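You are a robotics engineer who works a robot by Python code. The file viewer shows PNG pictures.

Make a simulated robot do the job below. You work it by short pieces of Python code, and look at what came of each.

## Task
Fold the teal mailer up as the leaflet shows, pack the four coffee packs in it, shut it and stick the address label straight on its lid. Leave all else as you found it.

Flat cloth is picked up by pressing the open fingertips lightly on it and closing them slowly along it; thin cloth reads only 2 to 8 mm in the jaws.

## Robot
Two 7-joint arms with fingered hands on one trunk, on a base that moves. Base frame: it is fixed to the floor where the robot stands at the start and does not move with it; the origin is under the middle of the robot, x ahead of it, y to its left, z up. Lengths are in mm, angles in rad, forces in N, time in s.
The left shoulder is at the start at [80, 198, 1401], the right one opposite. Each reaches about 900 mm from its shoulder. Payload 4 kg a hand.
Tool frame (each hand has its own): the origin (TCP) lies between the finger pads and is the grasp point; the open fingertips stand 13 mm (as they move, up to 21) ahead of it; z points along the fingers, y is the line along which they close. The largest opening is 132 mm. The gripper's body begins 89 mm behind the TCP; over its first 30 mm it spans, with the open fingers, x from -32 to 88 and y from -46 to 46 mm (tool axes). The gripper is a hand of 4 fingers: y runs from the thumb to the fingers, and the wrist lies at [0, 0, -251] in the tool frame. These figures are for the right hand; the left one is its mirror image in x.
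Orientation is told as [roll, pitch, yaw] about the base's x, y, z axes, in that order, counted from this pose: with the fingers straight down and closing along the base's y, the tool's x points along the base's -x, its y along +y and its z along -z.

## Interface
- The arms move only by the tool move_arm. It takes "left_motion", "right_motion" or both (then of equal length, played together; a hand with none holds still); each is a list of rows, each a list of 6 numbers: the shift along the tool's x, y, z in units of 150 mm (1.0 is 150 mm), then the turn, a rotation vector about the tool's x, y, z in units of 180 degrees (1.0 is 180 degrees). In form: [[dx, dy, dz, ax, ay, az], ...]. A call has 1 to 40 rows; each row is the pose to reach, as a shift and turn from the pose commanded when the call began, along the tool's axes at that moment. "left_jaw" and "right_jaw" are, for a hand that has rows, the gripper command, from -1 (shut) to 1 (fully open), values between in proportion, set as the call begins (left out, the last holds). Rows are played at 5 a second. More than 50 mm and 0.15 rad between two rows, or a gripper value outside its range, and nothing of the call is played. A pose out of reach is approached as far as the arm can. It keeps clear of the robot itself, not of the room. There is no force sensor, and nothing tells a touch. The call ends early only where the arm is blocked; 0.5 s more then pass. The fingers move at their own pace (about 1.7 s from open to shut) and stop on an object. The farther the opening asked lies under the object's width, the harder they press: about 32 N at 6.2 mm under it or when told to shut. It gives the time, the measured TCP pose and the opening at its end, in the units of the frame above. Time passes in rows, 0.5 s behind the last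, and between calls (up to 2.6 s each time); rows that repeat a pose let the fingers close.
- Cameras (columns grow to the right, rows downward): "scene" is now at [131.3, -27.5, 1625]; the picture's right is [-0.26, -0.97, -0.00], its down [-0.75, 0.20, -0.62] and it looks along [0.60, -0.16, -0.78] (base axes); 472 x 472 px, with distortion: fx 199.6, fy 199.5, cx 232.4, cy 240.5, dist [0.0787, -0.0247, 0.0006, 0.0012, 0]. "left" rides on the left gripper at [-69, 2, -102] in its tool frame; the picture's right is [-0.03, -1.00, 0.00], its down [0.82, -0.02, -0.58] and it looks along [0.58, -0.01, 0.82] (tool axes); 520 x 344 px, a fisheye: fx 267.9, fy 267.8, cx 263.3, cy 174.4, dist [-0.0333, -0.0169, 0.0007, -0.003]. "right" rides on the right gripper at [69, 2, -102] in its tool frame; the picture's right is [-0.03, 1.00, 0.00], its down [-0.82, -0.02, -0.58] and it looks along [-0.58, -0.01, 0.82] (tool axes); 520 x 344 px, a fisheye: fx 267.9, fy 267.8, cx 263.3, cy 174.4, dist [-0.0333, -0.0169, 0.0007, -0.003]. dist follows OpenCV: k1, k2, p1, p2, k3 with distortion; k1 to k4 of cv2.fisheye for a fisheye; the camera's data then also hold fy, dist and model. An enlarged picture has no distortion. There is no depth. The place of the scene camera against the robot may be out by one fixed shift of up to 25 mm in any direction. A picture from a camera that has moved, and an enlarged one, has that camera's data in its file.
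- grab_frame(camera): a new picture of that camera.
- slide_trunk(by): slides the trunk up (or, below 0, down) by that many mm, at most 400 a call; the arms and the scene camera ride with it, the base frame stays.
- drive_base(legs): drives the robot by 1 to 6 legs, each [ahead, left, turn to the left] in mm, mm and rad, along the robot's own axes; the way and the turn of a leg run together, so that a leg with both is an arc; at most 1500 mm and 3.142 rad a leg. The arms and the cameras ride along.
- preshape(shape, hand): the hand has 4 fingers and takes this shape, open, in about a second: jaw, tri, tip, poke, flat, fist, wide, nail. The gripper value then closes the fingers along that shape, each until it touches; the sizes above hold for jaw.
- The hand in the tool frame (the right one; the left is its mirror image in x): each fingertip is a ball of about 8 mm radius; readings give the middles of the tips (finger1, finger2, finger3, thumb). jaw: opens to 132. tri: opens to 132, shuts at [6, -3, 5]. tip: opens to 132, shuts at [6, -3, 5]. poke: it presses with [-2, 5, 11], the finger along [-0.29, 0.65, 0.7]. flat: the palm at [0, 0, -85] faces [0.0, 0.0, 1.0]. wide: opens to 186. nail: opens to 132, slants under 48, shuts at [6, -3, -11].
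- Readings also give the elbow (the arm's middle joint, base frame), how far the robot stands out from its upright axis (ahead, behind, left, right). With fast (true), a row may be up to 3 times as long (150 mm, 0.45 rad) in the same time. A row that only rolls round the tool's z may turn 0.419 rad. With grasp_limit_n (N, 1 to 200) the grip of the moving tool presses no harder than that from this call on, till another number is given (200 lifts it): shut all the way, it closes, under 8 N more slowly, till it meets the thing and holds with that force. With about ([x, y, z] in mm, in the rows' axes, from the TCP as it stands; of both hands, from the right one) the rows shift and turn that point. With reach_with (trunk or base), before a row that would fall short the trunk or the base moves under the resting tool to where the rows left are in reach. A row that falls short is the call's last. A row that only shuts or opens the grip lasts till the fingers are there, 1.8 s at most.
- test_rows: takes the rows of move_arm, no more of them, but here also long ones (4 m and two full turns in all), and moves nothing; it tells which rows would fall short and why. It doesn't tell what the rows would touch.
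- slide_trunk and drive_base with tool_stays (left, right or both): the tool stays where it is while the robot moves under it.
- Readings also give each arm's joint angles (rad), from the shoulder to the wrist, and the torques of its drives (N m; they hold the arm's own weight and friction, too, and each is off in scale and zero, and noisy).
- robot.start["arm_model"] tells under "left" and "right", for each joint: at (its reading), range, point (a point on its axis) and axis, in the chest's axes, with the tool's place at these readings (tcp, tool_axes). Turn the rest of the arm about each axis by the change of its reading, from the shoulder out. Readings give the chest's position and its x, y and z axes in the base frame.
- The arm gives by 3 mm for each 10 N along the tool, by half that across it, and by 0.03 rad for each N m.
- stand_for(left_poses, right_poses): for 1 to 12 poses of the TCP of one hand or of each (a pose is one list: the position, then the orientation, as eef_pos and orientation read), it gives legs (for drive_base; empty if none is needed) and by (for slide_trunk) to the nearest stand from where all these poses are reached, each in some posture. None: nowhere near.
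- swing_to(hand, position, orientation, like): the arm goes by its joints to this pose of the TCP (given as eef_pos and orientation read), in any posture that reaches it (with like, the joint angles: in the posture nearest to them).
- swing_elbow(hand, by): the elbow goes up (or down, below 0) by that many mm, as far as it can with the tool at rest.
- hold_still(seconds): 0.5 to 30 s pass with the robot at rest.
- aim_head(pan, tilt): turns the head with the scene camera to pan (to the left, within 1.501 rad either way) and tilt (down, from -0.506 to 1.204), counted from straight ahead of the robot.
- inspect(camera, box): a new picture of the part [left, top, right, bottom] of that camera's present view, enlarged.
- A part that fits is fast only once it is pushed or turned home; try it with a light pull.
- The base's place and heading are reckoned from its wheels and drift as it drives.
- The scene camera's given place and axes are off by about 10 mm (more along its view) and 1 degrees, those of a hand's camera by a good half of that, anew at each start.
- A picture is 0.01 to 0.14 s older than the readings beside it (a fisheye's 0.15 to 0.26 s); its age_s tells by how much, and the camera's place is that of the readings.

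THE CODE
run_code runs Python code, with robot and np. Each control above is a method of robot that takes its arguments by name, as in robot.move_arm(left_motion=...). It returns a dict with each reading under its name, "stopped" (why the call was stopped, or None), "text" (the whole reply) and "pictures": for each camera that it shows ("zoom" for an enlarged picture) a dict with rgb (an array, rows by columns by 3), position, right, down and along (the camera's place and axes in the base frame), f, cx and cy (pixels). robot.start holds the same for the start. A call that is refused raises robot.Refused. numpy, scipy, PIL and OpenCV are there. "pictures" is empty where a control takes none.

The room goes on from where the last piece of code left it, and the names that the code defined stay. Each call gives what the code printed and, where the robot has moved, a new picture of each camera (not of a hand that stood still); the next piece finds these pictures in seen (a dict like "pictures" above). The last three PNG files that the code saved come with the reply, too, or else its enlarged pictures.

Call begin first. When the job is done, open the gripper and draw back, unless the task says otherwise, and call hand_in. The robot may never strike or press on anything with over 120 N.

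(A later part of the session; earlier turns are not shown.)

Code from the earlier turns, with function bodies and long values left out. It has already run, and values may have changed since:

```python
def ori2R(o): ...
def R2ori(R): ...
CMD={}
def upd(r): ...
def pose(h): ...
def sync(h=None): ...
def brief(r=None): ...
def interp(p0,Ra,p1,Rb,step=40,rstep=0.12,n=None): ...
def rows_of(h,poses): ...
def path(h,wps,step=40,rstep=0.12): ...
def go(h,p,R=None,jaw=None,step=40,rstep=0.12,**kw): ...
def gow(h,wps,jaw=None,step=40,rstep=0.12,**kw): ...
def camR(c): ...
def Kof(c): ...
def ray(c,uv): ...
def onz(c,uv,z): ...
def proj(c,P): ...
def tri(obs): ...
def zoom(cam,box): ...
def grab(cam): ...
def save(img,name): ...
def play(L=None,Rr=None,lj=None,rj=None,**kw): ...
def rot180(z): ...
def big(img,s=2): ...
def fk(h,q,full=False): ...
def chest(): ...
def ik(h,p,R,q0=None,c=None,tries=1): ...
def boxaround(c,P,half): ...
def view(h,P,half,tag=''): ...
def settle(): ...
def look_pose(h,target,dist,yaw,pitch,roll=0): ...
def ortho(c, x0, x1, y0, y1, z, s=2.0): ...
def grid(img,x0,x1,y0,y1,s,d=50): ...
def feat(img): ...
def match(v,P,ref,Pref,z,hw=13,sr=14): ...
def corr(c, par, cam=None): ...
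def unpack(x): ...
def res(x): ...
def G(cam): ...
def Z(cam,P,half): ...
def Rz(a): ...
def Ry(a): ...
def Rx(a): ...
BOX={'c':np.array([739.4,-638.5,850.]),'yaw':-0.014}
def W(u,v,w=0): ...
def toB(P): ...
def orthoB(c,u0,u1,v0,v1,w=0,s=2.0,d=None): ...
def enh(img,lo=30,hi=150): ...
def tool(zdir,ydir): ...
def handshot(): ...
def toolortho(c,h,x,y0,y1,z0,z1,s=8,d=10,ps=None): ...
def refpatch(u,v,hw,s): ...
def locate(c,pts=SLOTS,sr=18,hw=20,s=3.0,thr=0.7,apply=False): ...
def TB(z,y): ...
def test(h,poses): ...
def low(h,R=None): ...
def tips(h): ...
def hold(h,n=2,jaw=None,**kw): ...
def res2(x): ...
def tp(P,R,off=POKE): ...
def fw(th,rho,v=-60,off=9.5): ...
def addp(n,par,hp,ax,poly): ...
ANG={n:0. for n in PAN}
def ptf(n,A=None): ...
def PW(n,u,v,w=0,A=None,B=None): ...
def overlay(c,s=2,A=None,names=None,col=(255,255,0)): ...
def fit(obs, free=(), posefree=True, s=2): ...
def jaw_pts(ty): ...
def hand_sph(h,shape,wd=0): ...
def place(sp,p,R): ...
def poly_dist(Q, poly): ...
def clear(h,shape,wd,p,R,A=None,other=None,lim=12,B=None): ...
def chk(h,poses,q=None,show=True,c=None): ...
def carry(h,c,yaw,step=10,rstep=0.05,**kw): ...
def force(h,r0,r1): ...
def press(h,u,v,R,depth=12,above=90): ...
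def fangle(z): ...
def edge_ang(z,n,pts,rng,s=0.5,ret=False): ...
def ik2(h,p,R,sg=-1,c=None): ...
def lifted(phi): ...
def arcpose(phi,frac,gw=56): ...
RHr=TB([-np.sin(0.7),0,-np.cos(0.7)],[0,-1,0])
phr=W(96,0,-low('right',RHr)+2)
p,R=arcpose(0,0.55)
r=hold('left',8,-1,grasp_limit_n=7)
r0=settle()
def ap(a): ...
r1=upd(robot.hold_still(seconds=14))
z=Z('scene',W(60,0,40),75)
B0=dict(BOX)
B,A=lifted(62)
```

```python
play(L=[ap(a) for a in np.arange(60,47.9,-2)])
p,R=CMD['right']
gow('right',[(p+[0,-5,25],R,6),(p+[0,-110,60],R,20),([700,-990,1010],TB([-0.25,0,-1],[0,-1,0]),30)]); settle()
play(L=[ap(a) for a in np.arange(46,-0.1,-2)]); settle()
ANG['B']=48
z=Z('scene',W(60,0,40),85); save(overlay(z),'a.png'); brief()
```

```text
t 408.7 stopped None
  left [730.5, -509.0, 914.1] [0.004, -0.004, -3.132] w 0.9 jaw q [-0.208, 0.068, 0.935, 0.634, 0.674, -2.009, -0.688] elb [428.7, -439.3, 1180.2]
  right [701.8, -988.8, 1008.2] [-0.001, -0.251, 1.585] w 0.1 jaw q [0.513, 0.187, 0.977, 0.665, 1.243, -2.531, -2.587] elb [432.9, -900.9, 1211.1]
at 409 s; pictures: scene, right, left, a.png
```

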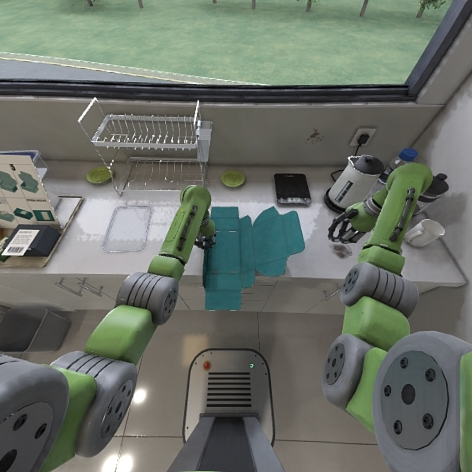

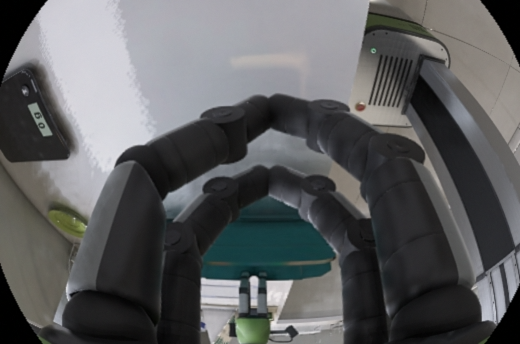

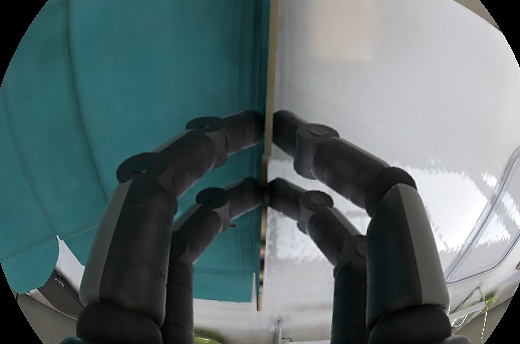

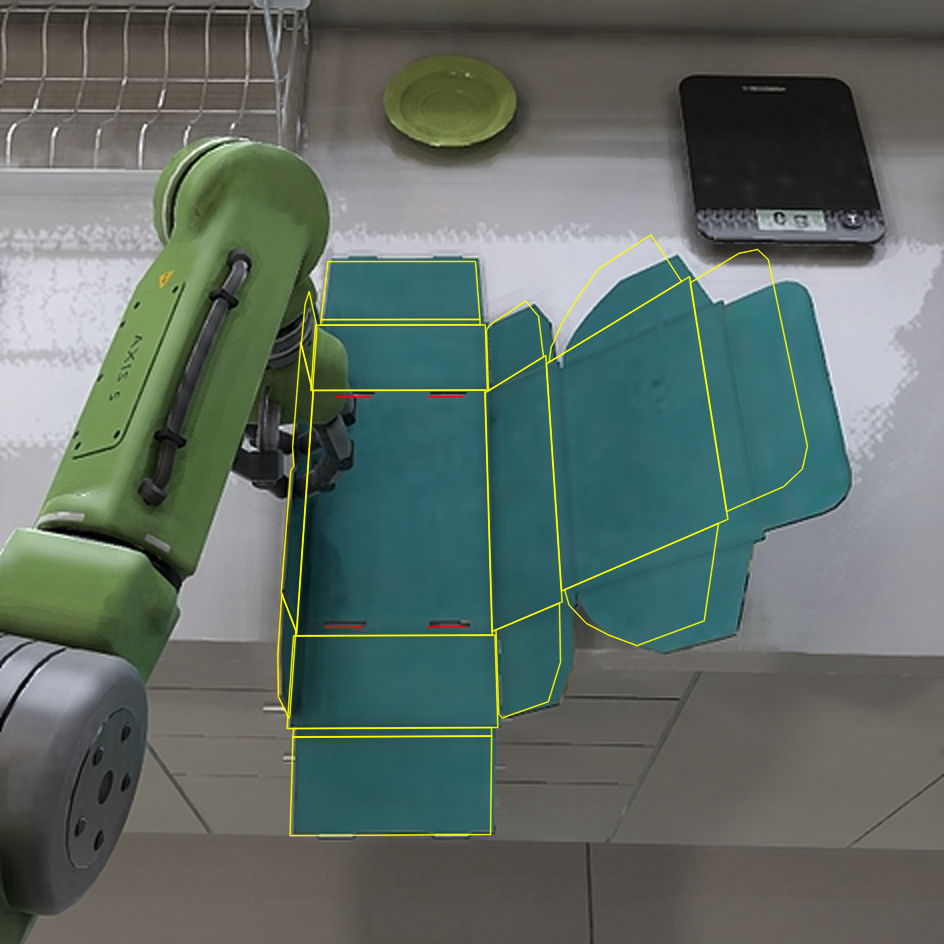

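```python
fit([(z,(345,625),'base',-37.5,-102),(z,(449,624),'base',38,-102),(z,(447,394),'base',38,102),(z,(291,835),'IR',-66,-249),(z,(723,302),'lid',279,97.5),(z,(764,539),'lid',279,-97.5),(z,(679,255),'dL',252,156),(z,(737,635),'dR',252,-156),(z,(562,702),'eBR',122,-172)],['B','lid'])
hold('left',5,-0.6,grasp_limit_n=30); p,R=CMD['left']; go('left',p+[0,0,70],step=15); hold('left',5,-1); settle(); sync()
def mincl(*a,skip=(),**k):
    d=clear(*a,lim=60,**k); v=[x[0] for n,x in d.items() if n not in skip]; return min(v+[60])
best=[]
A=dict(ANG,B=114,lid=2)
for yd in([0,1,0],[0,-1,0],[1,0,0]):
  for tl in(0.3,0.4,0.5,0.6):
    for fw_ in(0,0.3,0.55):
      for u in(-10,0,10,20):
        R=TB([np.tan(tl),np.tan(fw_),-1],yd); p=W(u,0,-low('left',R)+2)
        best.append((mincl('left','jaw',0,p,R,A,skip=('base','top')),yd,tl,fw_,u))
best.sort(key=lambda x:-x[0]); print(best[:12])
```

```text
res [ 0.3 -0.1  0.1  0.2  0.1  0.3  1.1 -1.1 -0.7  0.1 -0.3  0.1 -0.1  0.9  0.1 -0.  -0.6  0.5]
{'c': array([ 730.937, -581.701,  853.2  ]), 'yaw': np.float64(-1.561537330404671)} {'B': np.float64(35.5), 'lid': np.float64(1.6)}
[(8.3, [0, -1, 0], 0.6, 0, 0), (6.9, [0, -1, 0], 0.6, 0.3, 0), (6.3, [0, -1, 0], 0.5, 0, -10), (5.7, [0, -1, 0], 0.5, 0.3, -10), (2.8, [1, 0, 0], 0.5, 0, 10), (2.0, [0, -1, 0], 0.5, 0.55, -10), (2.0, [0, -1, 0], 0.6, 0.55, 0), (0.4, [0, -1, 0], 0.6, 0.3, -10), (0.0, [0, -1, 0], 0.6, 0, -10), (-0.5, [0, -1, 0], 0.6, 0, 10), (-0.7, [1, 0, 0], 0.5, 0.55, 0), (-0.9, [1, 0, 0], 0.6, 0, 10)]
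at 416 s; pictures: scene, left
```

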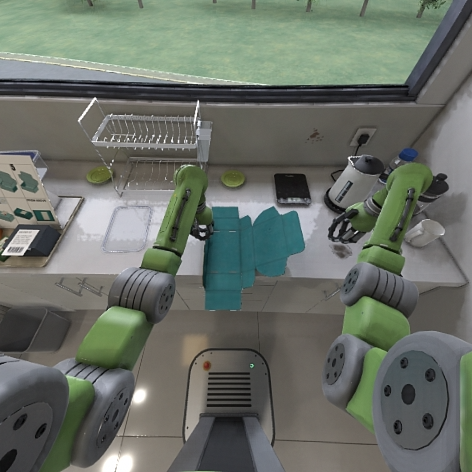

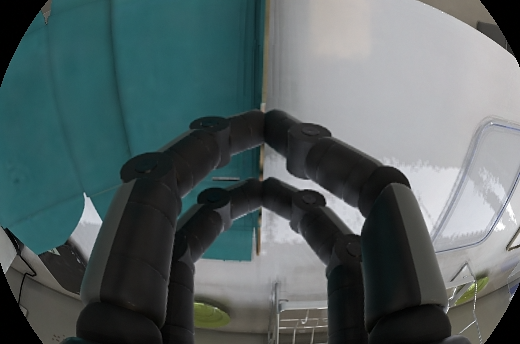

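```python
RHl=TB([np.tan(0.55),0.1,-1],[0,-1,0]); phl=W(-3,0,-low('left',RHl)+2)
chk('left',[(phl+[0,0,90],RHl),(phl,RHl)]); print(clear('left','jaw',0,phl,RHl,dict(ANG,B=114),lim=20))
def bw(th,rho,v=0,off=11):
    t=np.radians(th); return W(71+rho*np.cos(t)+off*np.sin(t),v,-1.0+rho*np.sin(t)-off*np.cos(t))
def pushB(th,rho,el,yd=(0,-1,0),az=0.0):
    e=np.radians(el); R=TB([-np.cos(e)*np.cos(az),np.cos(e)*np.sin(az),-np.sin(e)],yd)
    t=np.radians(th); n=Rz(BOX['yaw'])@np.array([-np.sin(t),0,np.cos(t)])
    c=[np.array([sx*18,0,5.]) for sx in(1,-1)]; off=max(c,key=lambda a:(R@a)@n)
    return bw(th,rho)-R@off,R
PL=[(25,150,16),(36,150,16),(45,145,20),(55,140,25),(65,135,30),(75,130,35),(85,125,38)]
PP_=[pushB(*a) for a in PL]
chk('right',PP_)
for a,(p,R) in zip(PL,PP_): print(a,p,clear('right','jaw',0,p,R,dict(ANG,B=max(a[0],35.5)),('left','jaw',0,phl,RHl)))
PL2=[(62,58,30),(75,58,38),(90,58,45),(105,58,50),(116,58,55)]
PP2=[pushB(*a) for a in PL2]; chk('right',PP2)
for a,(p,R) in zip(PL2,PP2): print(a,p,clear('right','jaw',0,p,R,dict(ANG,B=a[0]),('left','jaw',0,phl,RHl)))
```

```text
left [(0.0, 0.7), (0.0, 0.45)] [-0.089  0.079  0.604  0.862  1.059 -1.696 -2.556]
{'base': (1.8, 'f0d'), 'F': (9.4, 'f3p'), 'lid': (6.1, 'lamp'), 'top': (4.5, 'f0d')}
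right [(34.2, 0.0), (19.6, 0.0), (1.9, 0.0), (0.0, 0.34), (0.0, 0.48), (0.0, 0.57), (0.0, 0.62)] [ 0.177  0.36   0.164  1.147  1.704 -2.223 -2.385]
(25, 150, 16) [ 732.986 -803.054  889.699] {'top': (-15.0, 'cam')}
(36, 150, 16) [ 732.868 -790.278  915.544] {'lid': (3.4, 'f2d'), 'tuck': (10.8, 'lamp'), 'top': (9.8, 'cam')}
(45, 145, 20) [ 732.716 -773.856  931.748] {'lid': (3.2, 'f2d')}
(55, 140, 25) [ 732.534 -754.144  946.371] {'lid': (2.9, 'f2d')}
(65, 135, 30) [ 732.338 -733.047  956.814] {'lid': (2.6, 'f2d')}
(75, 130, 35) [ 732.138 -711.387  963.046] {'lid': (2.3, 'f1d')}
(85, 125, 38) [ 731.936 -689.571  964.66 ] {'lid': (2.0, 'f2d')}
right [(0.0, 0.0), (0.0, 0.19), (0.0, 0.31), (0.0, 0.39), (0.0, 0.46)] [-0.008  0.149  0.634  0.772  1.217 -1.892 -2.544]
(62, 58, 30) [ 732.06  -702.968  885.158] {'B': (0.9, 'f2d'), 'lid': (5.9, 'f1d'), 'top': (8.6, 'f0d')}
(75, 58, 38) [ 731.971 -693.355  894.271] {'B': (0.7, 'f2d'), 'lid': (6.2, 'f2d')}
(90, 58, 45) [ 731.847 -679.96   901.008] {'B': (0.4, 'f1d'), 'lid': (6.7, 'f1d')}
(105, 58, 50) [ 731.711 -665.314  903.331] {'B': (0.1, 'f2d'), 'lid': (6.5, 'f2d')}
(116, 58, 55) [ 731.613 -654.772  902.924] {'B': (-0.0, 'f2d'), 'lid': (6.4, 'f2d'), 'hand': (32.6, 'f2d', 'f2d')}
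at 416 s; pictures: none, as the robot has not moved
```

```python
cc,_=chest()
PL=[(31,165,15),(36,160,16),(45,150,20),(55,140,25),(65,135,30),(75,130,35),(85,125,38)]
for dz in(-80,-140):
  for az in(0,0.35):
    PP_=[pushB(*a,az=az) for a in PL]; print(dz,az); chk('right',PP_,c=cc+[0,0,dz]); chk('right',[pushB(*a,az=az) for a in PL2],c=cc+[0,0,dz])
  chk('left',[(phl+[0,0,90],RHl),(phl,RHl)],c=cc+[0,0,dz])
for a in PL: print(a,clear('right','jaw',0,*pushB(*a,az=0.35),dict(ANG,B=max(a[0],35.5))))
brief()
```

```text
-80 0
right [(0.0, 0.22), (0.0, 0.27), (0.0, 0.39), (0.0, 0.46), (0.0, 0.48), (0.0, 0.51), (0.0, 0.55)] [ 0.177  0.092  0.89   0.774  1.777 -2.31  -2.259]
right [(0.0, 0.33), (0.0, 0.44), (0.0, 0.53), (0.0, 0.6), (0.0, 0.65)] [-0.008  0.036  0.957  0.725  1.325 -2.086 -2.348]
-80 0.35
right [(0.0, 0.23), (0.0, 0.27), (0.0, 0.33), (0.0, 0.39), (0.0, 0.45), (0.0, 0.51), (0.0, 0.54)] [ 0.18  -0.264  1.116  0.954  1.52  -1.938 -2.449]
right [(0.0, 0.25), (0.0, 0.36), (0.0, 0.46), (0.0, 0.53), (0.0, 0.59)] [-0.028 -0.189  1.026  0.951  1.161 -1.873 -2.409]
left [(0.0, 0.64), (0.0, 0.68)] [-0.089  0.01   0.767  0.989  1.175 -1.957 -2.319]
-140 0
right [(0.0, 0.1), (0.0, 0.12), (0.0, 0.19), (0.0, 0.28), (0.0, 0.35), (0.0, 0.42), (0.0, 0.4)] [ 0.177  0.027  1.258  0.503  1.807 -2.345 -2.209]
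right [(0.0, 0.48), (0.0, 0.56), (0.0, 0.57), (0.0, 0.54), (0.0, 0.53)] [-0.008  0.011  1.13   0.694  1.427 -2.236 -2.188]
-140 0.35
right [(0.0, 0.43), (0.0, 0.46), (0.0, 0.51), (0.0, 0.52), (0.0, 0.46), (0.0, 0.42), (0.0, 0.4)] [ 0.18  -0.278  1.258  0.956  1.59  -2.058 -2.283]
right [(0.0, 0.44), (0.0, 0.54), (0.0, 0.55), (0.0, 0.53), (0.0, 0.51)] [-0.029 -0.198  1.149  0.977  1.252 -2.043 -2.246]
left [(0.0, 0.46), (0.0, 0.72)] [-0.089 -0.006  0.889  1.028  1.285 -2.144 -2.141]
(31, 165, 15) {'top': (4.2, 'cam')}
(36, 160, 16) {'lid': (2.8, 'f1d'), 'tuck': (7.5, 'lamp')}
(45, 150, 20) {'lid': (2.3, 'f1d')}
(55, 140, 25) {'lid': (1.7, 'f1d')}
(65, 135, 30) {'lid': (1.3, 'f1d')}
(75, 130, 35) {'lid': (0.9, 'f1d')}
(85, 125, 38) {'lid': (0.5, 'f1d')}
t 415.5 stopped None
  left [727.8, -506.7, 985.1] [0.004, -0.004, -3.132] w 0.0 jaw q [-0.206, 0.014, 1.154, 0.614, 0.803, -2.232, -0.559] elb [426.4, -442.3, 1207.8]
  right [702.0, -988.7, 1008.1] [-0.001, -0.251, 1.585] w 0.1 jaw q [0.513, 0.187, 0.977, 0.665, 1.243, -2.531, -2.587] elb [432.9, -900.9, 1211.1]
at 416 s; pictures: none, as the robot has not moved
```

```python
c=G('scene'); print('mug',onz(c,[(412,243),(428,228)],880),'kettle',onz(c,[(343,210)],855),'press',onz(c,[(402,218)],855))
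upd(robot.slide_trunk(by=-90,tool_stays='both')); settle(); sync()
press('left',-3,0,RHl,9,above=110)
p0,Rr0=pushB(32,165,17,az=0.35)
pre=p0-Rr0[:,2]*120+[0,0,10]
print(pre, pre-Rr0[:,2]*251)
P=path('right',[([690,-950,1000],None),(pre,Rr0,25),(p0,Rr0,15)])
for p,R in P: 
    d=clear('right','jaw',0,p,R)
    if d: print(p,d)
test('right',P)
```

```text
mug [[  756.746 -1364.02    880.   ]
 [  833.551 -1464.594   880.   ]] kettle [[  958.495 -1157.241   855.   ]] press [[  908.532 -1407.603   855.   ]]
dev left [1.391 0.101 7.214] [ 0.    -0.003  0.   ]
press [1.6 0.  7.2] F [ 10.309   2.466 -19.466]
[ 693.047 -916.685  959.738] [  612.832 -1142.917  1033.124]
[ 731.397 -808.526  914.654] {'top': (11.4, 'cam')}
every row is in reach
right fingertips at the last pose, as now bent (base frame): [[729.0, -810.0, 897.0], [730.0, -799.0, 931.0], [738.0, -801.0, 932.0], [737.0, -813.0, 898.0]]
at 426 s; pictures: scene, left
```

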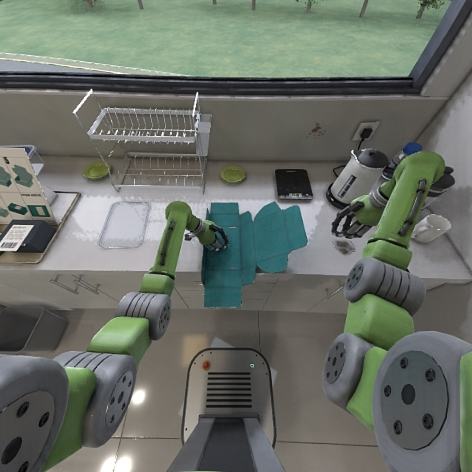

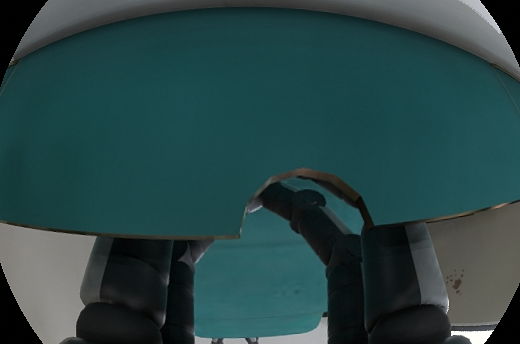

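```python
play(Rr=P); r0=settle()
PL=[(36,160,17),(45,150,20),(55,140,25),(65,130,30),(75,122,35),(88,115,40)]
gow('right',[pushB(*a,az=0.35)+(3,) for a in PL]); r1=upd(robot.hold_still(seconds=8)); print(force('right',r0,r1))
ANG['B']=85; ANG['lid']=8
z=Z('scene',W(40,0,60),85); save(overlay(z),'a.png')
```

```text
dev right [ 1.303 -2.774 -0.754] [-0.001 -0.007 -0.001]
dev right [ 0.236 -2.695  2.064] [-0.001 -0.005 -0.001]
[-0.539  1.414 -0.126]
at 450 s; pictures: scene, right, a.png
```

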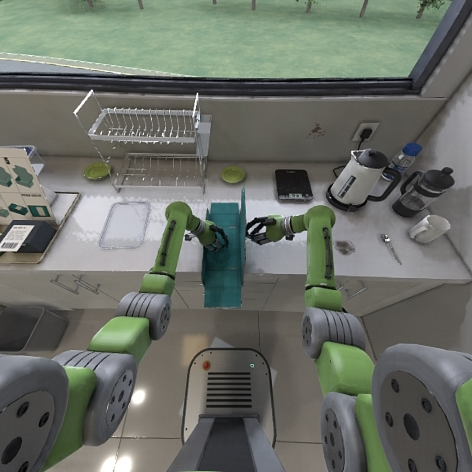

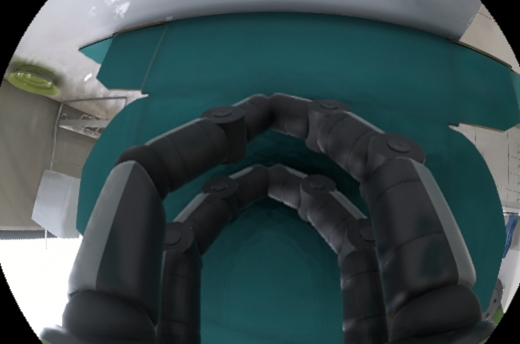

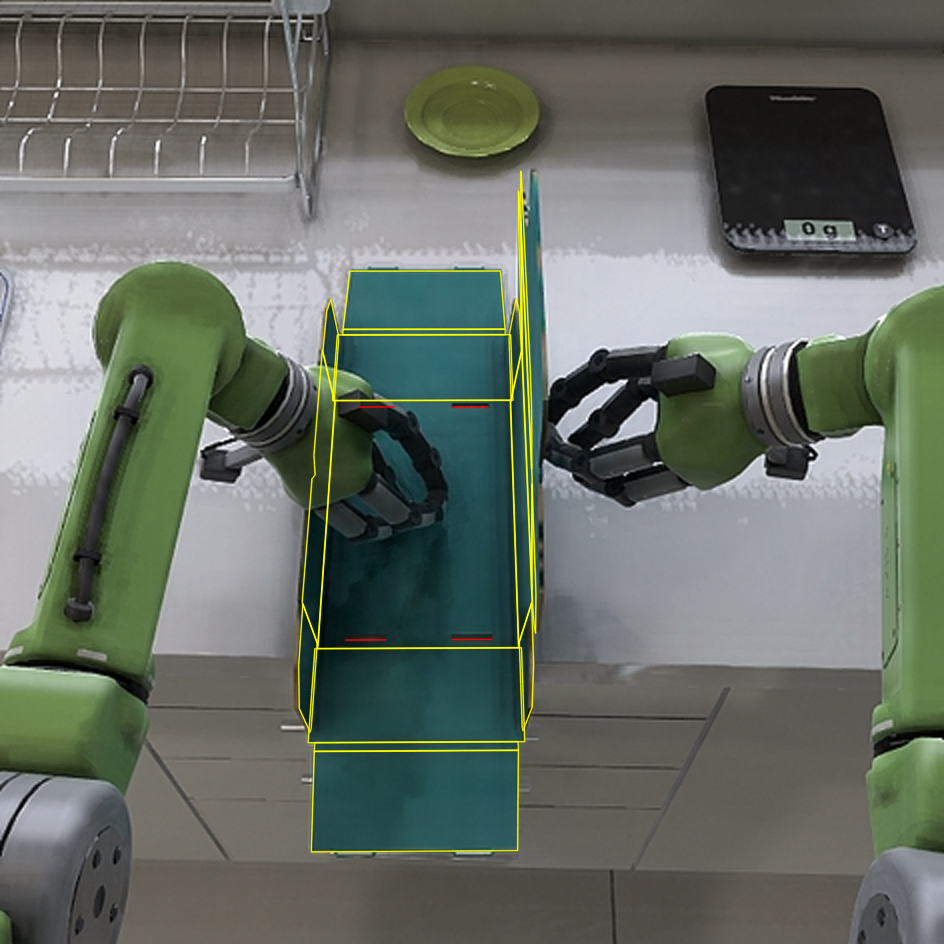

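```python
PL=[(78,110,38),(74,85,38),(72,60,38),(80,58,40),(90,58,45),(100,58,48),(108,58,52),(117,58,55)]
gow('right',[pushB(*a,az=0.25)+(3,) for a in PL]); r1=upd(robot.hold_still(seconds=15)); print(force('right',r0,r1),toB(tips('right')))
ANG['B']=113; ANG['lid']=0
z=Z('scene',W(20,0,60),85); save(overlay(z),'a.png')
gow('right',[pushB(*a,az=0.25)+(5,) for a in [(105,58,52),(90,58,45),(72,60,40)]]); settle()
ANG['B']=89
z2=Z('scene',W(20,0,60),85); save(overlay(z2),'b.png')
```

```text
[-0.336  0.723 -0.044] [[86.455 -4.575 36.611]
 [57.84  -4.018 57.493]
 [57.58   5.504 56.659]
 [87.895  4.246 37.92 ]]
at 477 s; pictures: scene, right, a.png, b.png
```

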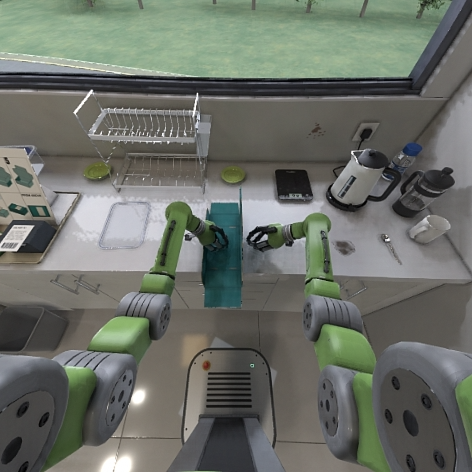

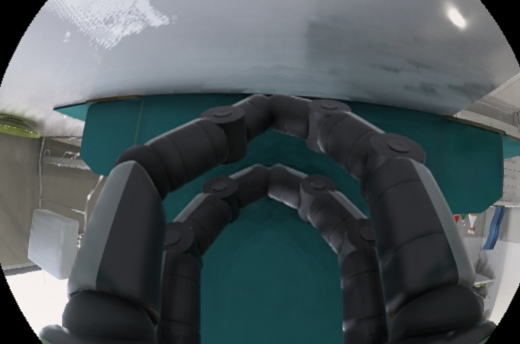

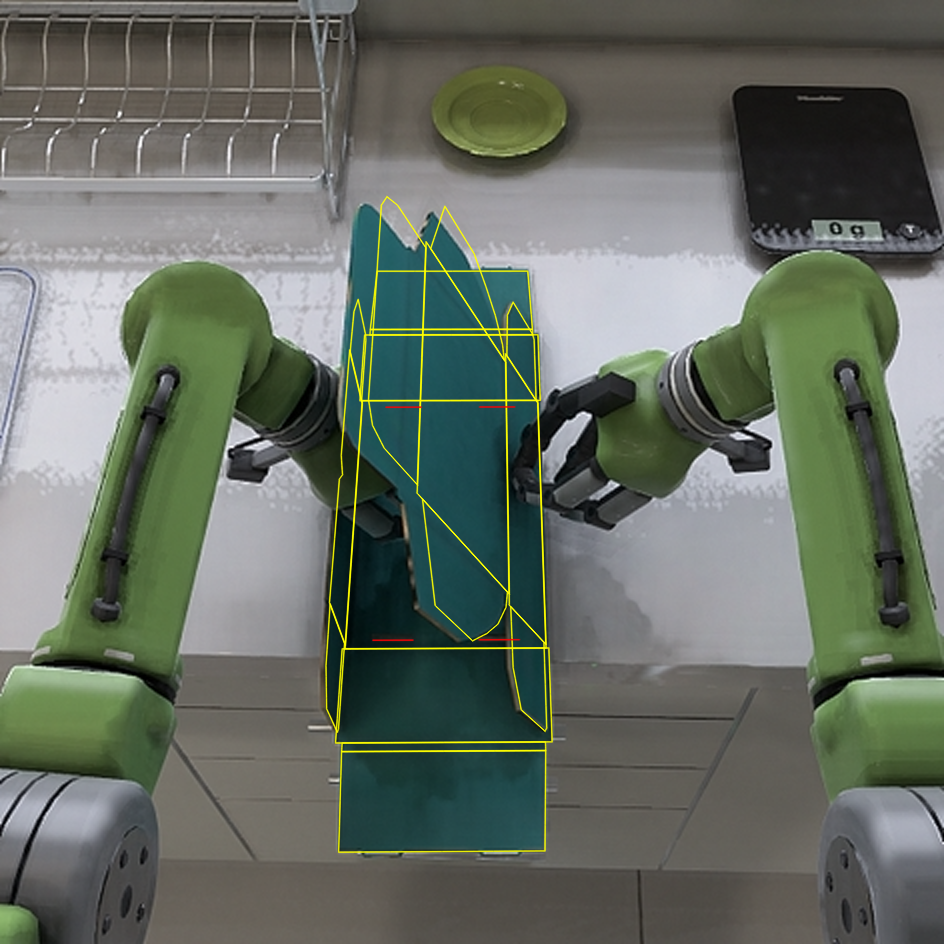

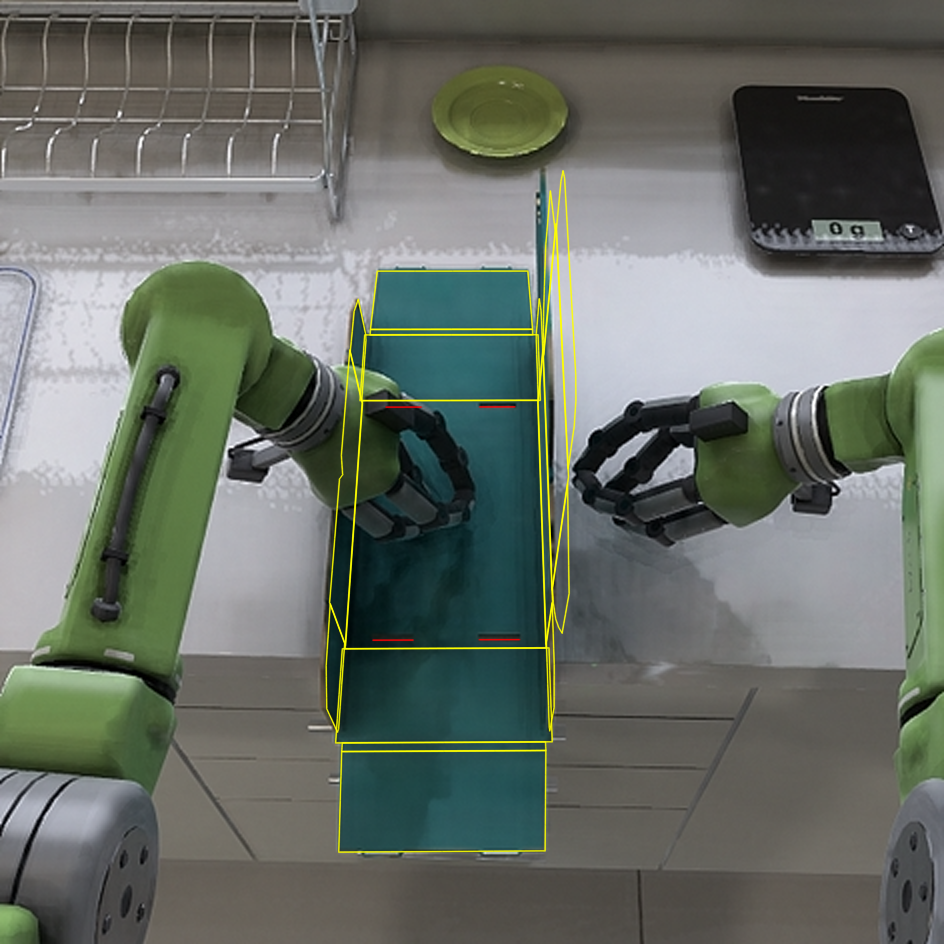

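```python
p,R=CMD['right']; gow('right',[(p+[-10,-90,60],R,25),([700,-900,1020],ori2R([0,-0.2,0]))])
p,R=CMD['left']; gow('left',[(p+[0,0,40],R,8),(p+[0,10,120],R,25)]); settle(); sync()
ANG['B']=91; ANG['lid']=2
z=Z('scene',W(0,0,30),70); locate(z,apply=True,sr=8); print(edge_ang(z,'F',[(-139.5,v) for v in np.r_[-100:-15:3]],(65,110)))
save(overlay(z),'a.png')
RG=TB([0,0,-1],[1,0,0]); pg=W(-75,0,42)
gow('left',[(pg+[0,0,75],RG)],jaw=-0.4); settle(); sync('left')
gow('left',[(pg+[0,0,50],RG),(pg,RG,12)]); settle()
save(overlay(G('left'),names=['F','base']),'b.png'); print(toB(tips('left')))
```

```text
(38, 102) [2.  0.7] 0.94
   (-37.5, 102) [-6.3 -2. ] 0.2
   (38, -102) [1.3 1. ] 0.97
   (-37.5, -102) [0.7 1. ] 0.98
box [ 731.898 -583.181  853.2  ] -1.5661139292836694
(16.065771102905273, np.float64(85.5))
[[ -46.438  -18.309   38.489]
 [ -47.559   18.294   38.894]
 [-101.358   18.906   39.009]
 [-102.442  -17.792   37.213]]
at 490 s; pictures: scene, right, left, a.png, b.png
```

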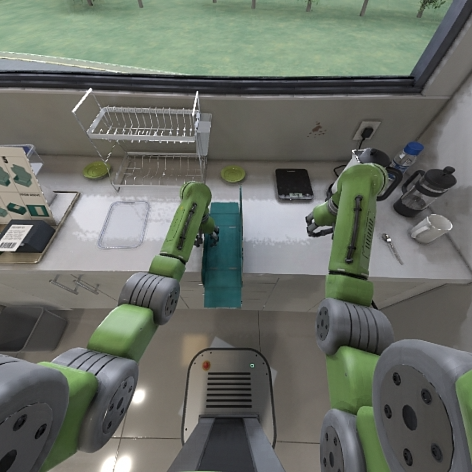

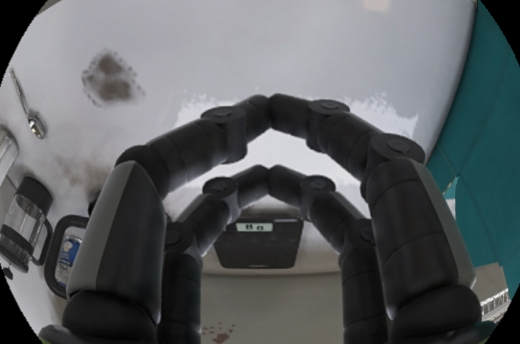

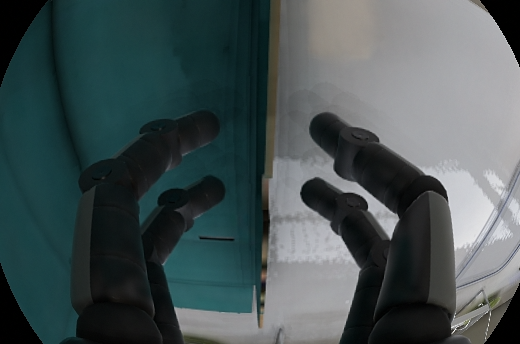

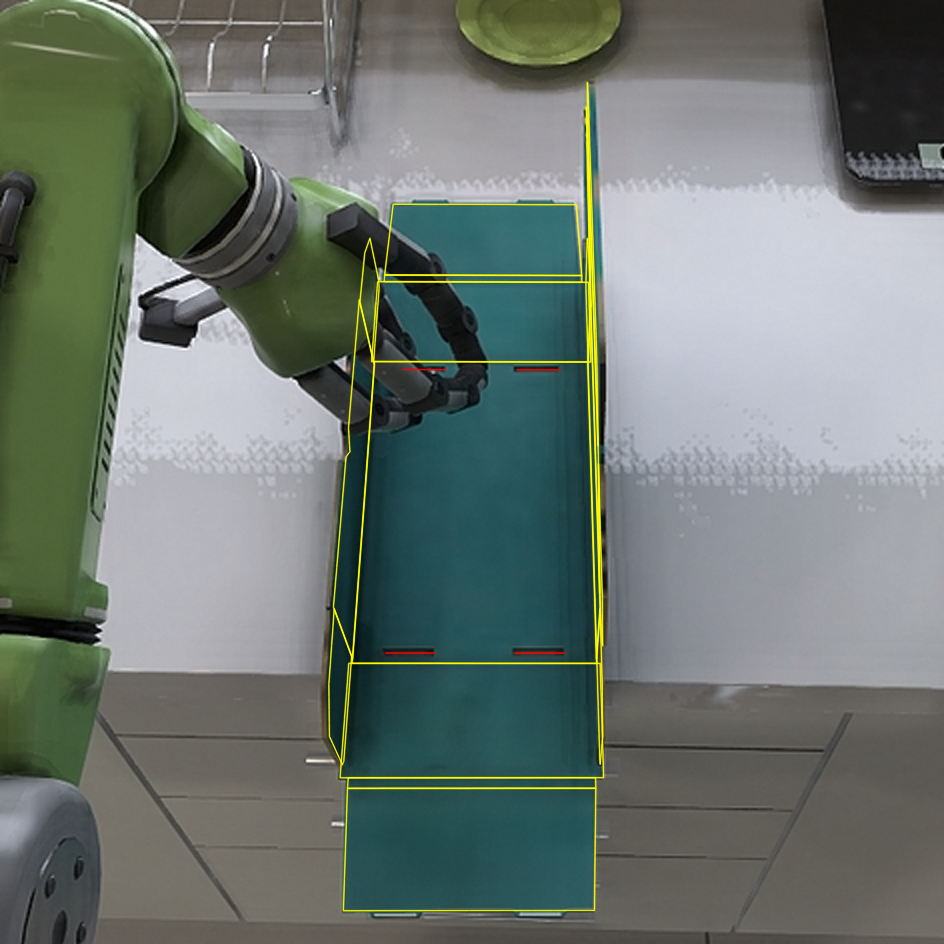

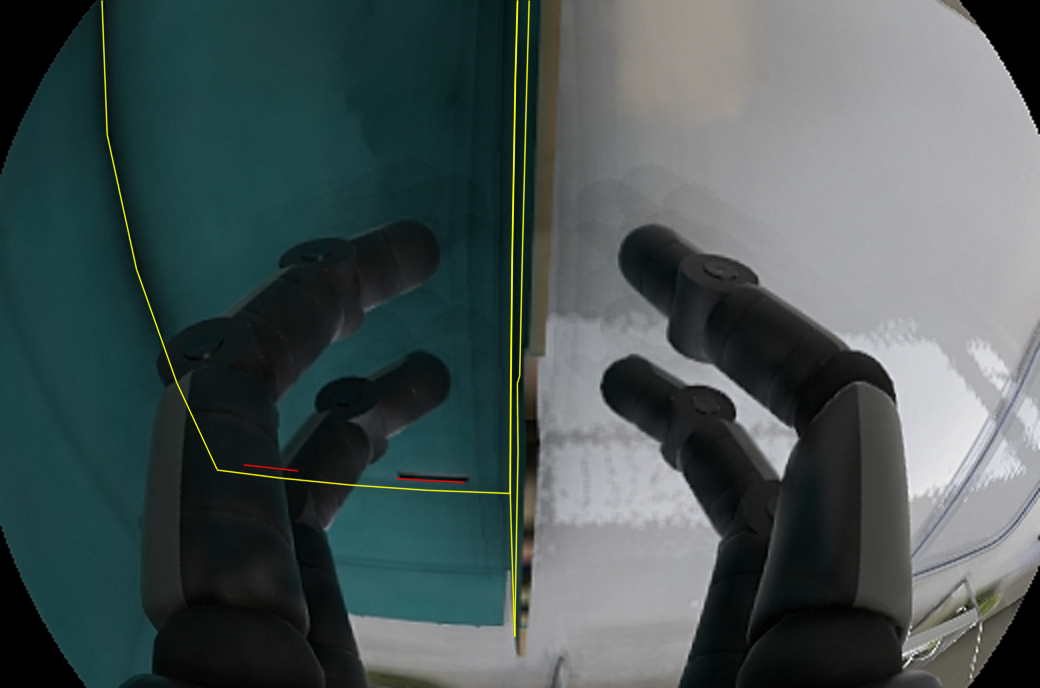

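```python
ANG['F']=85.5
r=hold('left',6,-1,grasp_limit_n=22)
for a,cx,cy in((-1.2,725,-590),(-0.8,720,-595),(-0.4,715,-600),(0,710,-605)): carry('left',[cx,cy],a,step=10,rstep=0.05)
hold('left',5,-0.5); p,R=CMD['left']; go('left',p+[0,0,80],step=15)
go('left',[690,-400,990],ori2R([0,0.1,np.pi+0.3]),jaw=-1); settle(); sync()
z=Z('scene',W(0,0,50),80); locate(z,apply=True,sr=8,pts=[(38,102),(38,-102)]); save(overlay(z),'a.png'); brief()
```

```text
(38, 102) [-1.   0.7] 0.98
   (38, -102) [-1.   0.7] 0.98
box [ 709.    -604.333  853.2  ] 0.0
t 508.1 stopped None
  left [690.3, -399.9, 989.5] [0.001, 0.1, -2.847] w 0.0 jaw q [0.0, -0.295, 1.293, 0.995, 0.908, -2.435, -0.353] elb [371.1, -409.1, 1149.9]
  right [701.6, -899.8, 1020.0] [-0.001, -0.203, -0.005] w 0.1 jaw q [0.248, -0.367, 1.51, 0.845, 0.852, -2.239, -0.995] elb [362.4, -829.7, 1175.4]
at 508 s; pictures: scene, left, a.png
```

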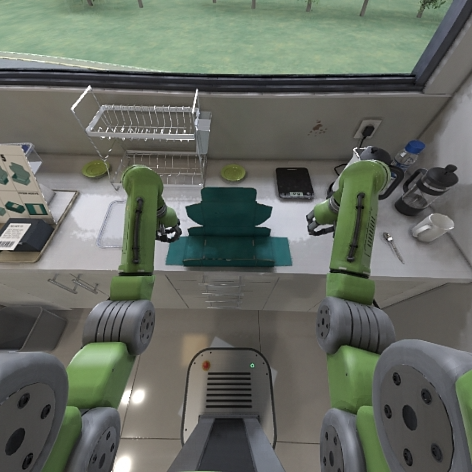

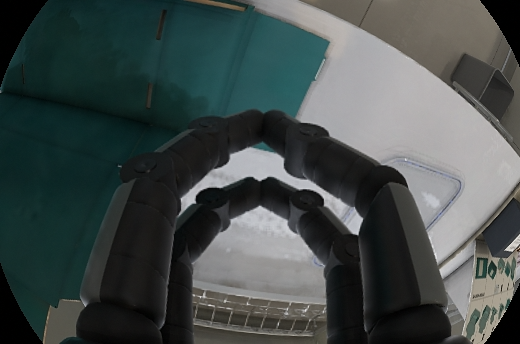

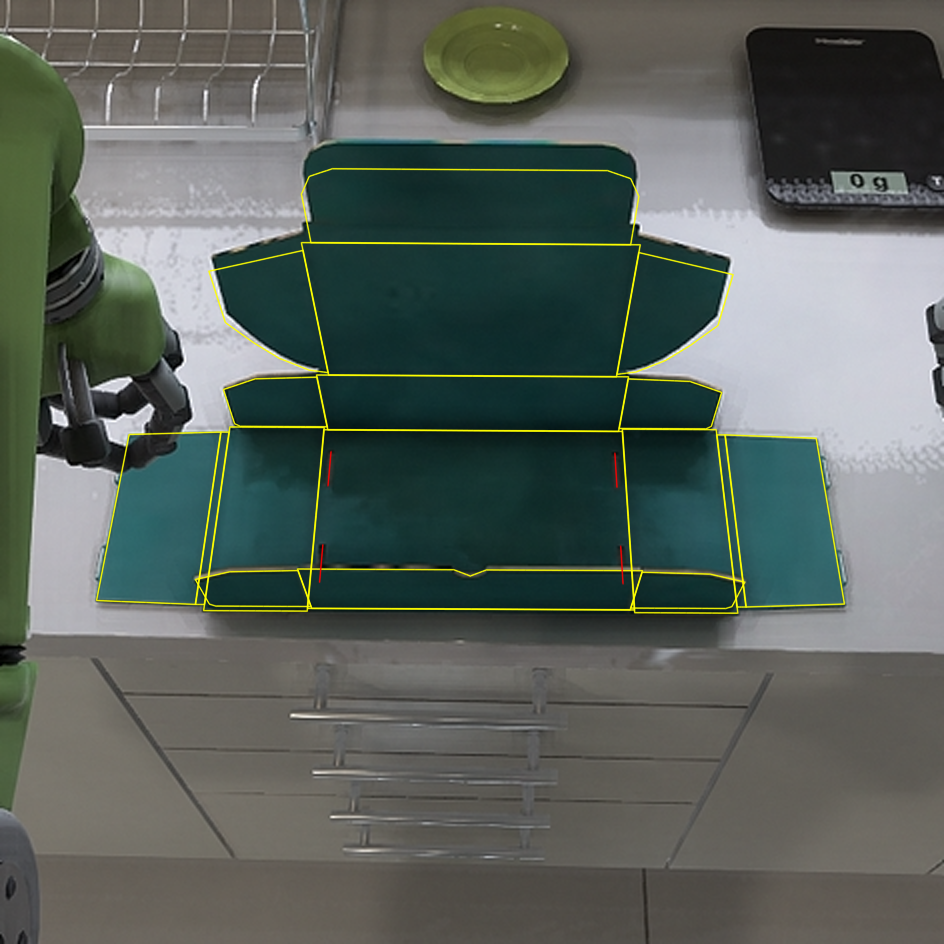

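```python
fit([(z,(303,224),'lid',279,97.5),(z,(639,226),'lid',279,-97.5),(z,(213,256),'dL',252,156),(z,(729,259),'dR',252,-156),(z,(223,386),'eBL',122,172),(z,(721,391),'eBR',122,-172),(z,(470,142),'tuck',340,0),(z,(380,567),'F',-139.5,56)],['B','lid','tuck','F'],posefree=False)
def earpose(s,e,al,tilt,rho=55,hh=46,turn=0.0):
    n=('eB' if e>0 else 'eF')+('L' if s>0 else 'R')
    P=PW(n,e*(71+hh),s*(105.7+rho),-10.7,dict(ANG,**{n:al}))
    R=TB([0,-s*np.sin(tilt),-np.cos(tilt)],[-e,0,0]); R=Rz(turn*e*s)@R
    return tp(P,R),n
def earplan(h,s,e,L,other,A=None):
    A=dict(A or ANG); PP_=[]
    for al,tilt,rho,hh in L:
        (p,R),n=earpose(s,e,al,tilt,rho,hh); PP_.append((p,R)); print(al,np.round(toB(p)),clear(h,'poke',0,p,R,dict(A,**{n:max(al,0)}),other,lim=9))
    chk(h,PP_); return PP_
RHl=TB([0,-0.4,-1],[0,-1,0]); phl=W(-8,30,-low('left',RHl)+2); print(clear('left','jaw',0,phl,RHl,lim=30)); chk('left',[(phl,RHl)])
EL=[(-15,0.85,57,42),(0,0.85,57,42),(20,0.85,57,42),(40,0.8,56,44),(60,0.7,55,45),(80,0.6,54,46),(100,0.55,54,46),(117,0.5,54,46)]
PF=earplan('right',-1,-1,EL,('left','jaw',0,phl,RHl))
PB=earplan('right',-1,1,EL,('left','jaw',0,phl,RHl),dict(ANG,eFR=90))
```

```text
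res [-0.  -0.1 -0.4  0.  -1.1 -0.2  0.8  0.   0.1  0.5 -0.  -0.5 -0.  -0.  -0.9 -0. ]
{'c': array([ 709.   , -604.333,  853.2  ]), 'yaw': np.float64(0.0)} {'B': np.float64(89.1), 'lid': np.float64(-1.0), 'tuck': np.float64(-1.0), 'F': np.float64(86.6)}
{'base': (0.6, 'f2d'), 'lid': (17.7, 'lamp'), 'dL': (27.4, 'lamp'), 'top': (3.3, 'f2d')}
left [(0.0, 0.79)] [-0.165 -0.035  0.861  0.822  0.999 -1.928 -0.766]
-15 [ -99. -161.   43.] {}
0 [ -84. -166.   44.] {'eFR': (0.1, 'f3d')}
20 [ -64. -166.   45.] {'eFR': (0.1, 'f3d')}
40 [ -46. -159.   49.] {'eFR': (0.1, 'f3d')}
60 [ -31. -145.   51.] {'eFR': (0.1, 'f3d')}
80 [ -22. -128.   53.] {'eFR': (0.1, 'f3d')}
100 [ -19. -109.   53.] {'eFR': (-0.7, 'f3m')}
117 [-21. -93.  53.] {'eFR': (-5.5, 'f3m')}
right [(0.0, 0.15), (0.0, 0.19), (0.0, 0.17), (0.0, 0.18), (0.0, 0.21), (0.0, 0.25), (0.0, 0.24), (0.0, 0.21)] [ 0.036 -0.254  1.447  0.323  1.095 -1.867  0.538]
-15 [  97. -161.   45.] {}
0 [  82. -166.   45.] {'eBR': (0.1, 'f3d')}
20 [  62. -166.   45.] {'eBR': (0.1, 'f3d')}
40 [  44. -159.   47.] {'eBR': (0.1, 'f3d')}
60 [  29. -145.   49.] {'eBR': (0.1, 'f3d')}
80 [  20. -128.   50.] {'eBR': (0.1, 'f3d'), 'dR': (-7.5, 'f2p')}
100 [  17. -109.   51.] {'eBR': (0.1, 'f3d'), 'dR': (-10.0, 'f2p')}
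117 [ 19. -93.  51.] {'lid': (-6.5, 'f2m'), 'eFR': (7.1, 'f0m'), 'eBR': (0.1, 'f3d'), 'dR': (-9.4, 'f2p')}
right [(0.0, 0.04), (0.0, 0.17), (0.0, 0.27), (0.0, 0.39), (0.0, 0.51), (0.0, 0.6), (0.0, 0.65), (0.0, 0.68)] [ 0.033  0.141  0.591  1.025  1.272 -2.178 -2.316]
at 508 s; pictures: none, as the robot has not moved
```

```python
def earpose(s,e,al,tilt,rho,hh,turn,fwd):
    n=('eB' if e>0 else 'eF')+('L' if s>0 else 'R')
    P=PW(n,e*(71+hh),s*(105.7+rho),-10.7,dict(ANG,**{n:al})); t=np.radians(turn)
    zd=np.array([fwd,-s*np.sin(tilt),-np.cos(tilt)]); 
    R=TB(zd,[-e*np.cos(t),-s*np.sin(t)*np.cos(tilt),np.sin(t)*np.sin(tilt)])
    return tp(P,R),n
def earplan(h,s,e,L,other,A=None,show=True):
    A=dict(A or ANG); PP_=[]
    for a in L:
        (p,R),n=earpose(s,e,*a); PP_.append((p,R))
        if show: print(a[0],np.round(toB(p)),clear(h,'poke',0,p,R,dict(A,**{n:max(a[0],0)}),other,lim=9))
    chk(h,PP_); return PP_
ELF=[(-15,0.7,57,46,0,0),(0,0.7,57,46,0,0),(20,0.65,57,46,15,0),(40,0.55,56,48,30,0),(60,0.45,55,48,45,0),(80,0.4,54,48,60,0),(100,0.35,54,48,75,0),(117,0.3,54,48,85,0)]
ELB=[(-15,0.85,57,42,10,0.1),(0,0.85,57,42,10,0.1),(20,0.85,57,42,20,0.1),(40,0.8,56,44,35,0.1),(60,0.65,55,46,55,0.1),(80,0.5,54,48,70,0.1),(100,0.4,54,48,85,0.1),(117,0.3,54,48,90,0.1)]
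PF=earplan('right',-1,-1,ELF,('left','jaw',0,phl,RHl))
PB=earplan('right',-1,1,ELB,('left','jaw',0,phl,RHl),dict(ANG,eFR=90))
```

```text
-15 [ -99. -161.   48.] {}
0 [ -84. -166.   49.] {'eFR': (0.1, 'f3d')}
20 [ -64. -166.   50.] {'eFR': (0.1, 'f3d')}
40 [ -46. -158.   53.] {'eFR': (0.1, 'f3d')}
60 [ -32. -144.   54.] {'eFR': (0.1, 'f3d')}
80 [ -23. -127.   55.] {'eFR': (0.1, 'f3d')}
100 [ -19. -108.   55.] {'eFR': (0.1, 'f3d')}
117 [-21. -92.  55.] {'eFR': (0.1, 'f3d')}
right [(0.0, 0.06), (0.0, 0.11), (0.0, 0.19), (0.0, 0.23), (0.0, 0.28), (0.0, 0.33), (0.0, 0.38), (0.0, 0.39)] [-0.073 -0.235  1.266  0.648  0.978 -2.028 -0.703]
-15 [  96. -161.   45.] {}
0 [  82. -166.   45.] {'eBR': (0.1, 'f3d')}
20 [  62. -166.   45.] {'eBR': (0.1, 'f3d')}
40 [  43. -159.   47.] {'eBR': (0.1, 'f3d')}
60 [  29. -145.   50.] {'eBR': (0.1, 'f3d')}
80 [  20. -128.   53.] {'eBR': (0.1, 'f3d')}
100 [  16. -109.   53.] {'eBR': (0.1, 'f3d'), 'dR': (6.4, 'lamp')}
117 [ 18. -92.  53.] {'eBR': (0.1, 'f3d'), 'dR': (4.3, 'lamp')}
right [(0.0, 0.3), (0.0, 0.34), (0.0, 0.5), (0.0, 0.55), (0.0, 0.62), (0.0, 0.61), (0.0, 0.54), (0.0, 0.52)] [-0.072 -0.137  1.133  0.699  0.905 -1.909 -0.85 ]
at 508 s; pictures: none, as the robot has not moved
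```

```python
upd(robot.preshape(shape='poke',hand='right')); settle(); sync('right')
press('left',-8,30,RHl,6,above=120)
p,R=PF[0]; P=path('right',[(p+[10,-30,80],R),(p,R,15)]+[(a,b,5) for a,b in PF[1:]]); test('right',P)
r=play(Rr=P); upd(robot.hold_still(seconds=14))
z=Z('scene',W(0,-80,40),55); save(overlay(z,A=dict(ANG,eFR=116)),'a.png')
p,R=PF[4]; gow('right',[PF[6]+(8,),PF[5]+(8,),PF[4]+(8,),(p+[0,-50,50],R,20)]); settle()
ANG['eFR']=92; z=Z('scene',W(0,-80,40),45); save(overlay(z),'b.png')
```

```text
dev left [-0.5    1.233  5.146] [ 0.003 -0.004  0.004]
press [-0.4  1.2  4.9] F [ 1.85  -0.634 -5.738]
Traceback (most recent call last):
  File "code62", line 4, in <module>
    p,R=PF[0]; P=path('right',[(p+[10,-30,80],R),(p,R,15)]+[(a,b,5) for a,b in PF[1:]]); test('right',P)
                                                                                         ~~~~^^^^^^^^^^^
  File "code25", line 9, in test
    r=robot.test_rows(**{h+'_motion':rows_of(h,poses)}); print(r['text'][:500])
Refused: the rows must be a list of 1 to 40 entries
at 516 s; pictures: scene, left
```

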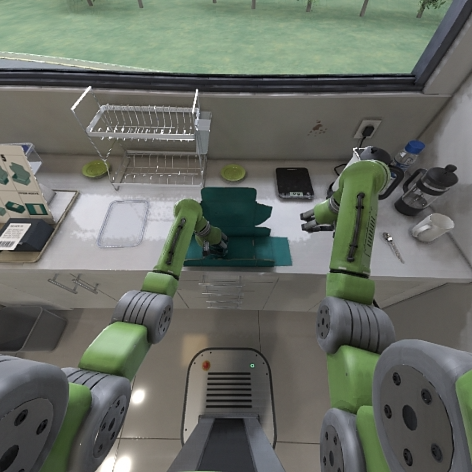

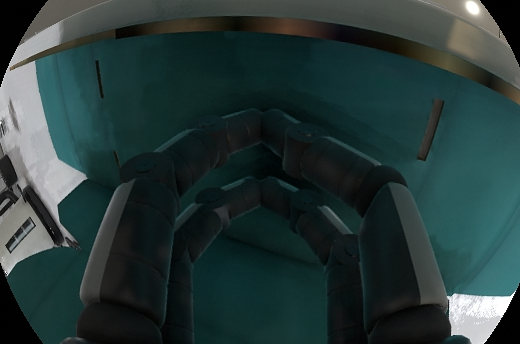

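```python
def test(h,poses):
    k=int(np.ceil(len(poses)/39)); ps=poses[::k]+[poses[-1]]
    r=robot.test_rows(**{h+'_motion':rows_of(h,ps[:40])}); t=r['text'].split('\n')[0]; print(t[:400]); return t.startswith('every row')
p,R=CMD['left']; go('left',p+[0,0,-4],step=3)
if test('right',P):
    r=play(Rr=P); upd(robot.hold_still(seconds=14))
    z=Z('scene',W(0,-80,40),55); save(overlay(z,A=dict(ANG,eFR=116)),'a.png')
    p,R=PF[4]; gow('right',[PF[6]+(8,),PF[5]+(8,),PF[4]+(8,),(p+[0,-50,50],R,20)]); settle()
    ANG['eFR']=92; z=Z('scene',W(0,-80,40),45); save(overlay(z),'b.png')
```

```text
dev left [0.7   1.233 7.446] [ 0.003 -0.004  0.004]
every row is in reach
dev right [-2.831 -1.448  0.638] [-0.001  0.     0.002]
at 547 s; pictures: scene, right, a.png, b.png
```

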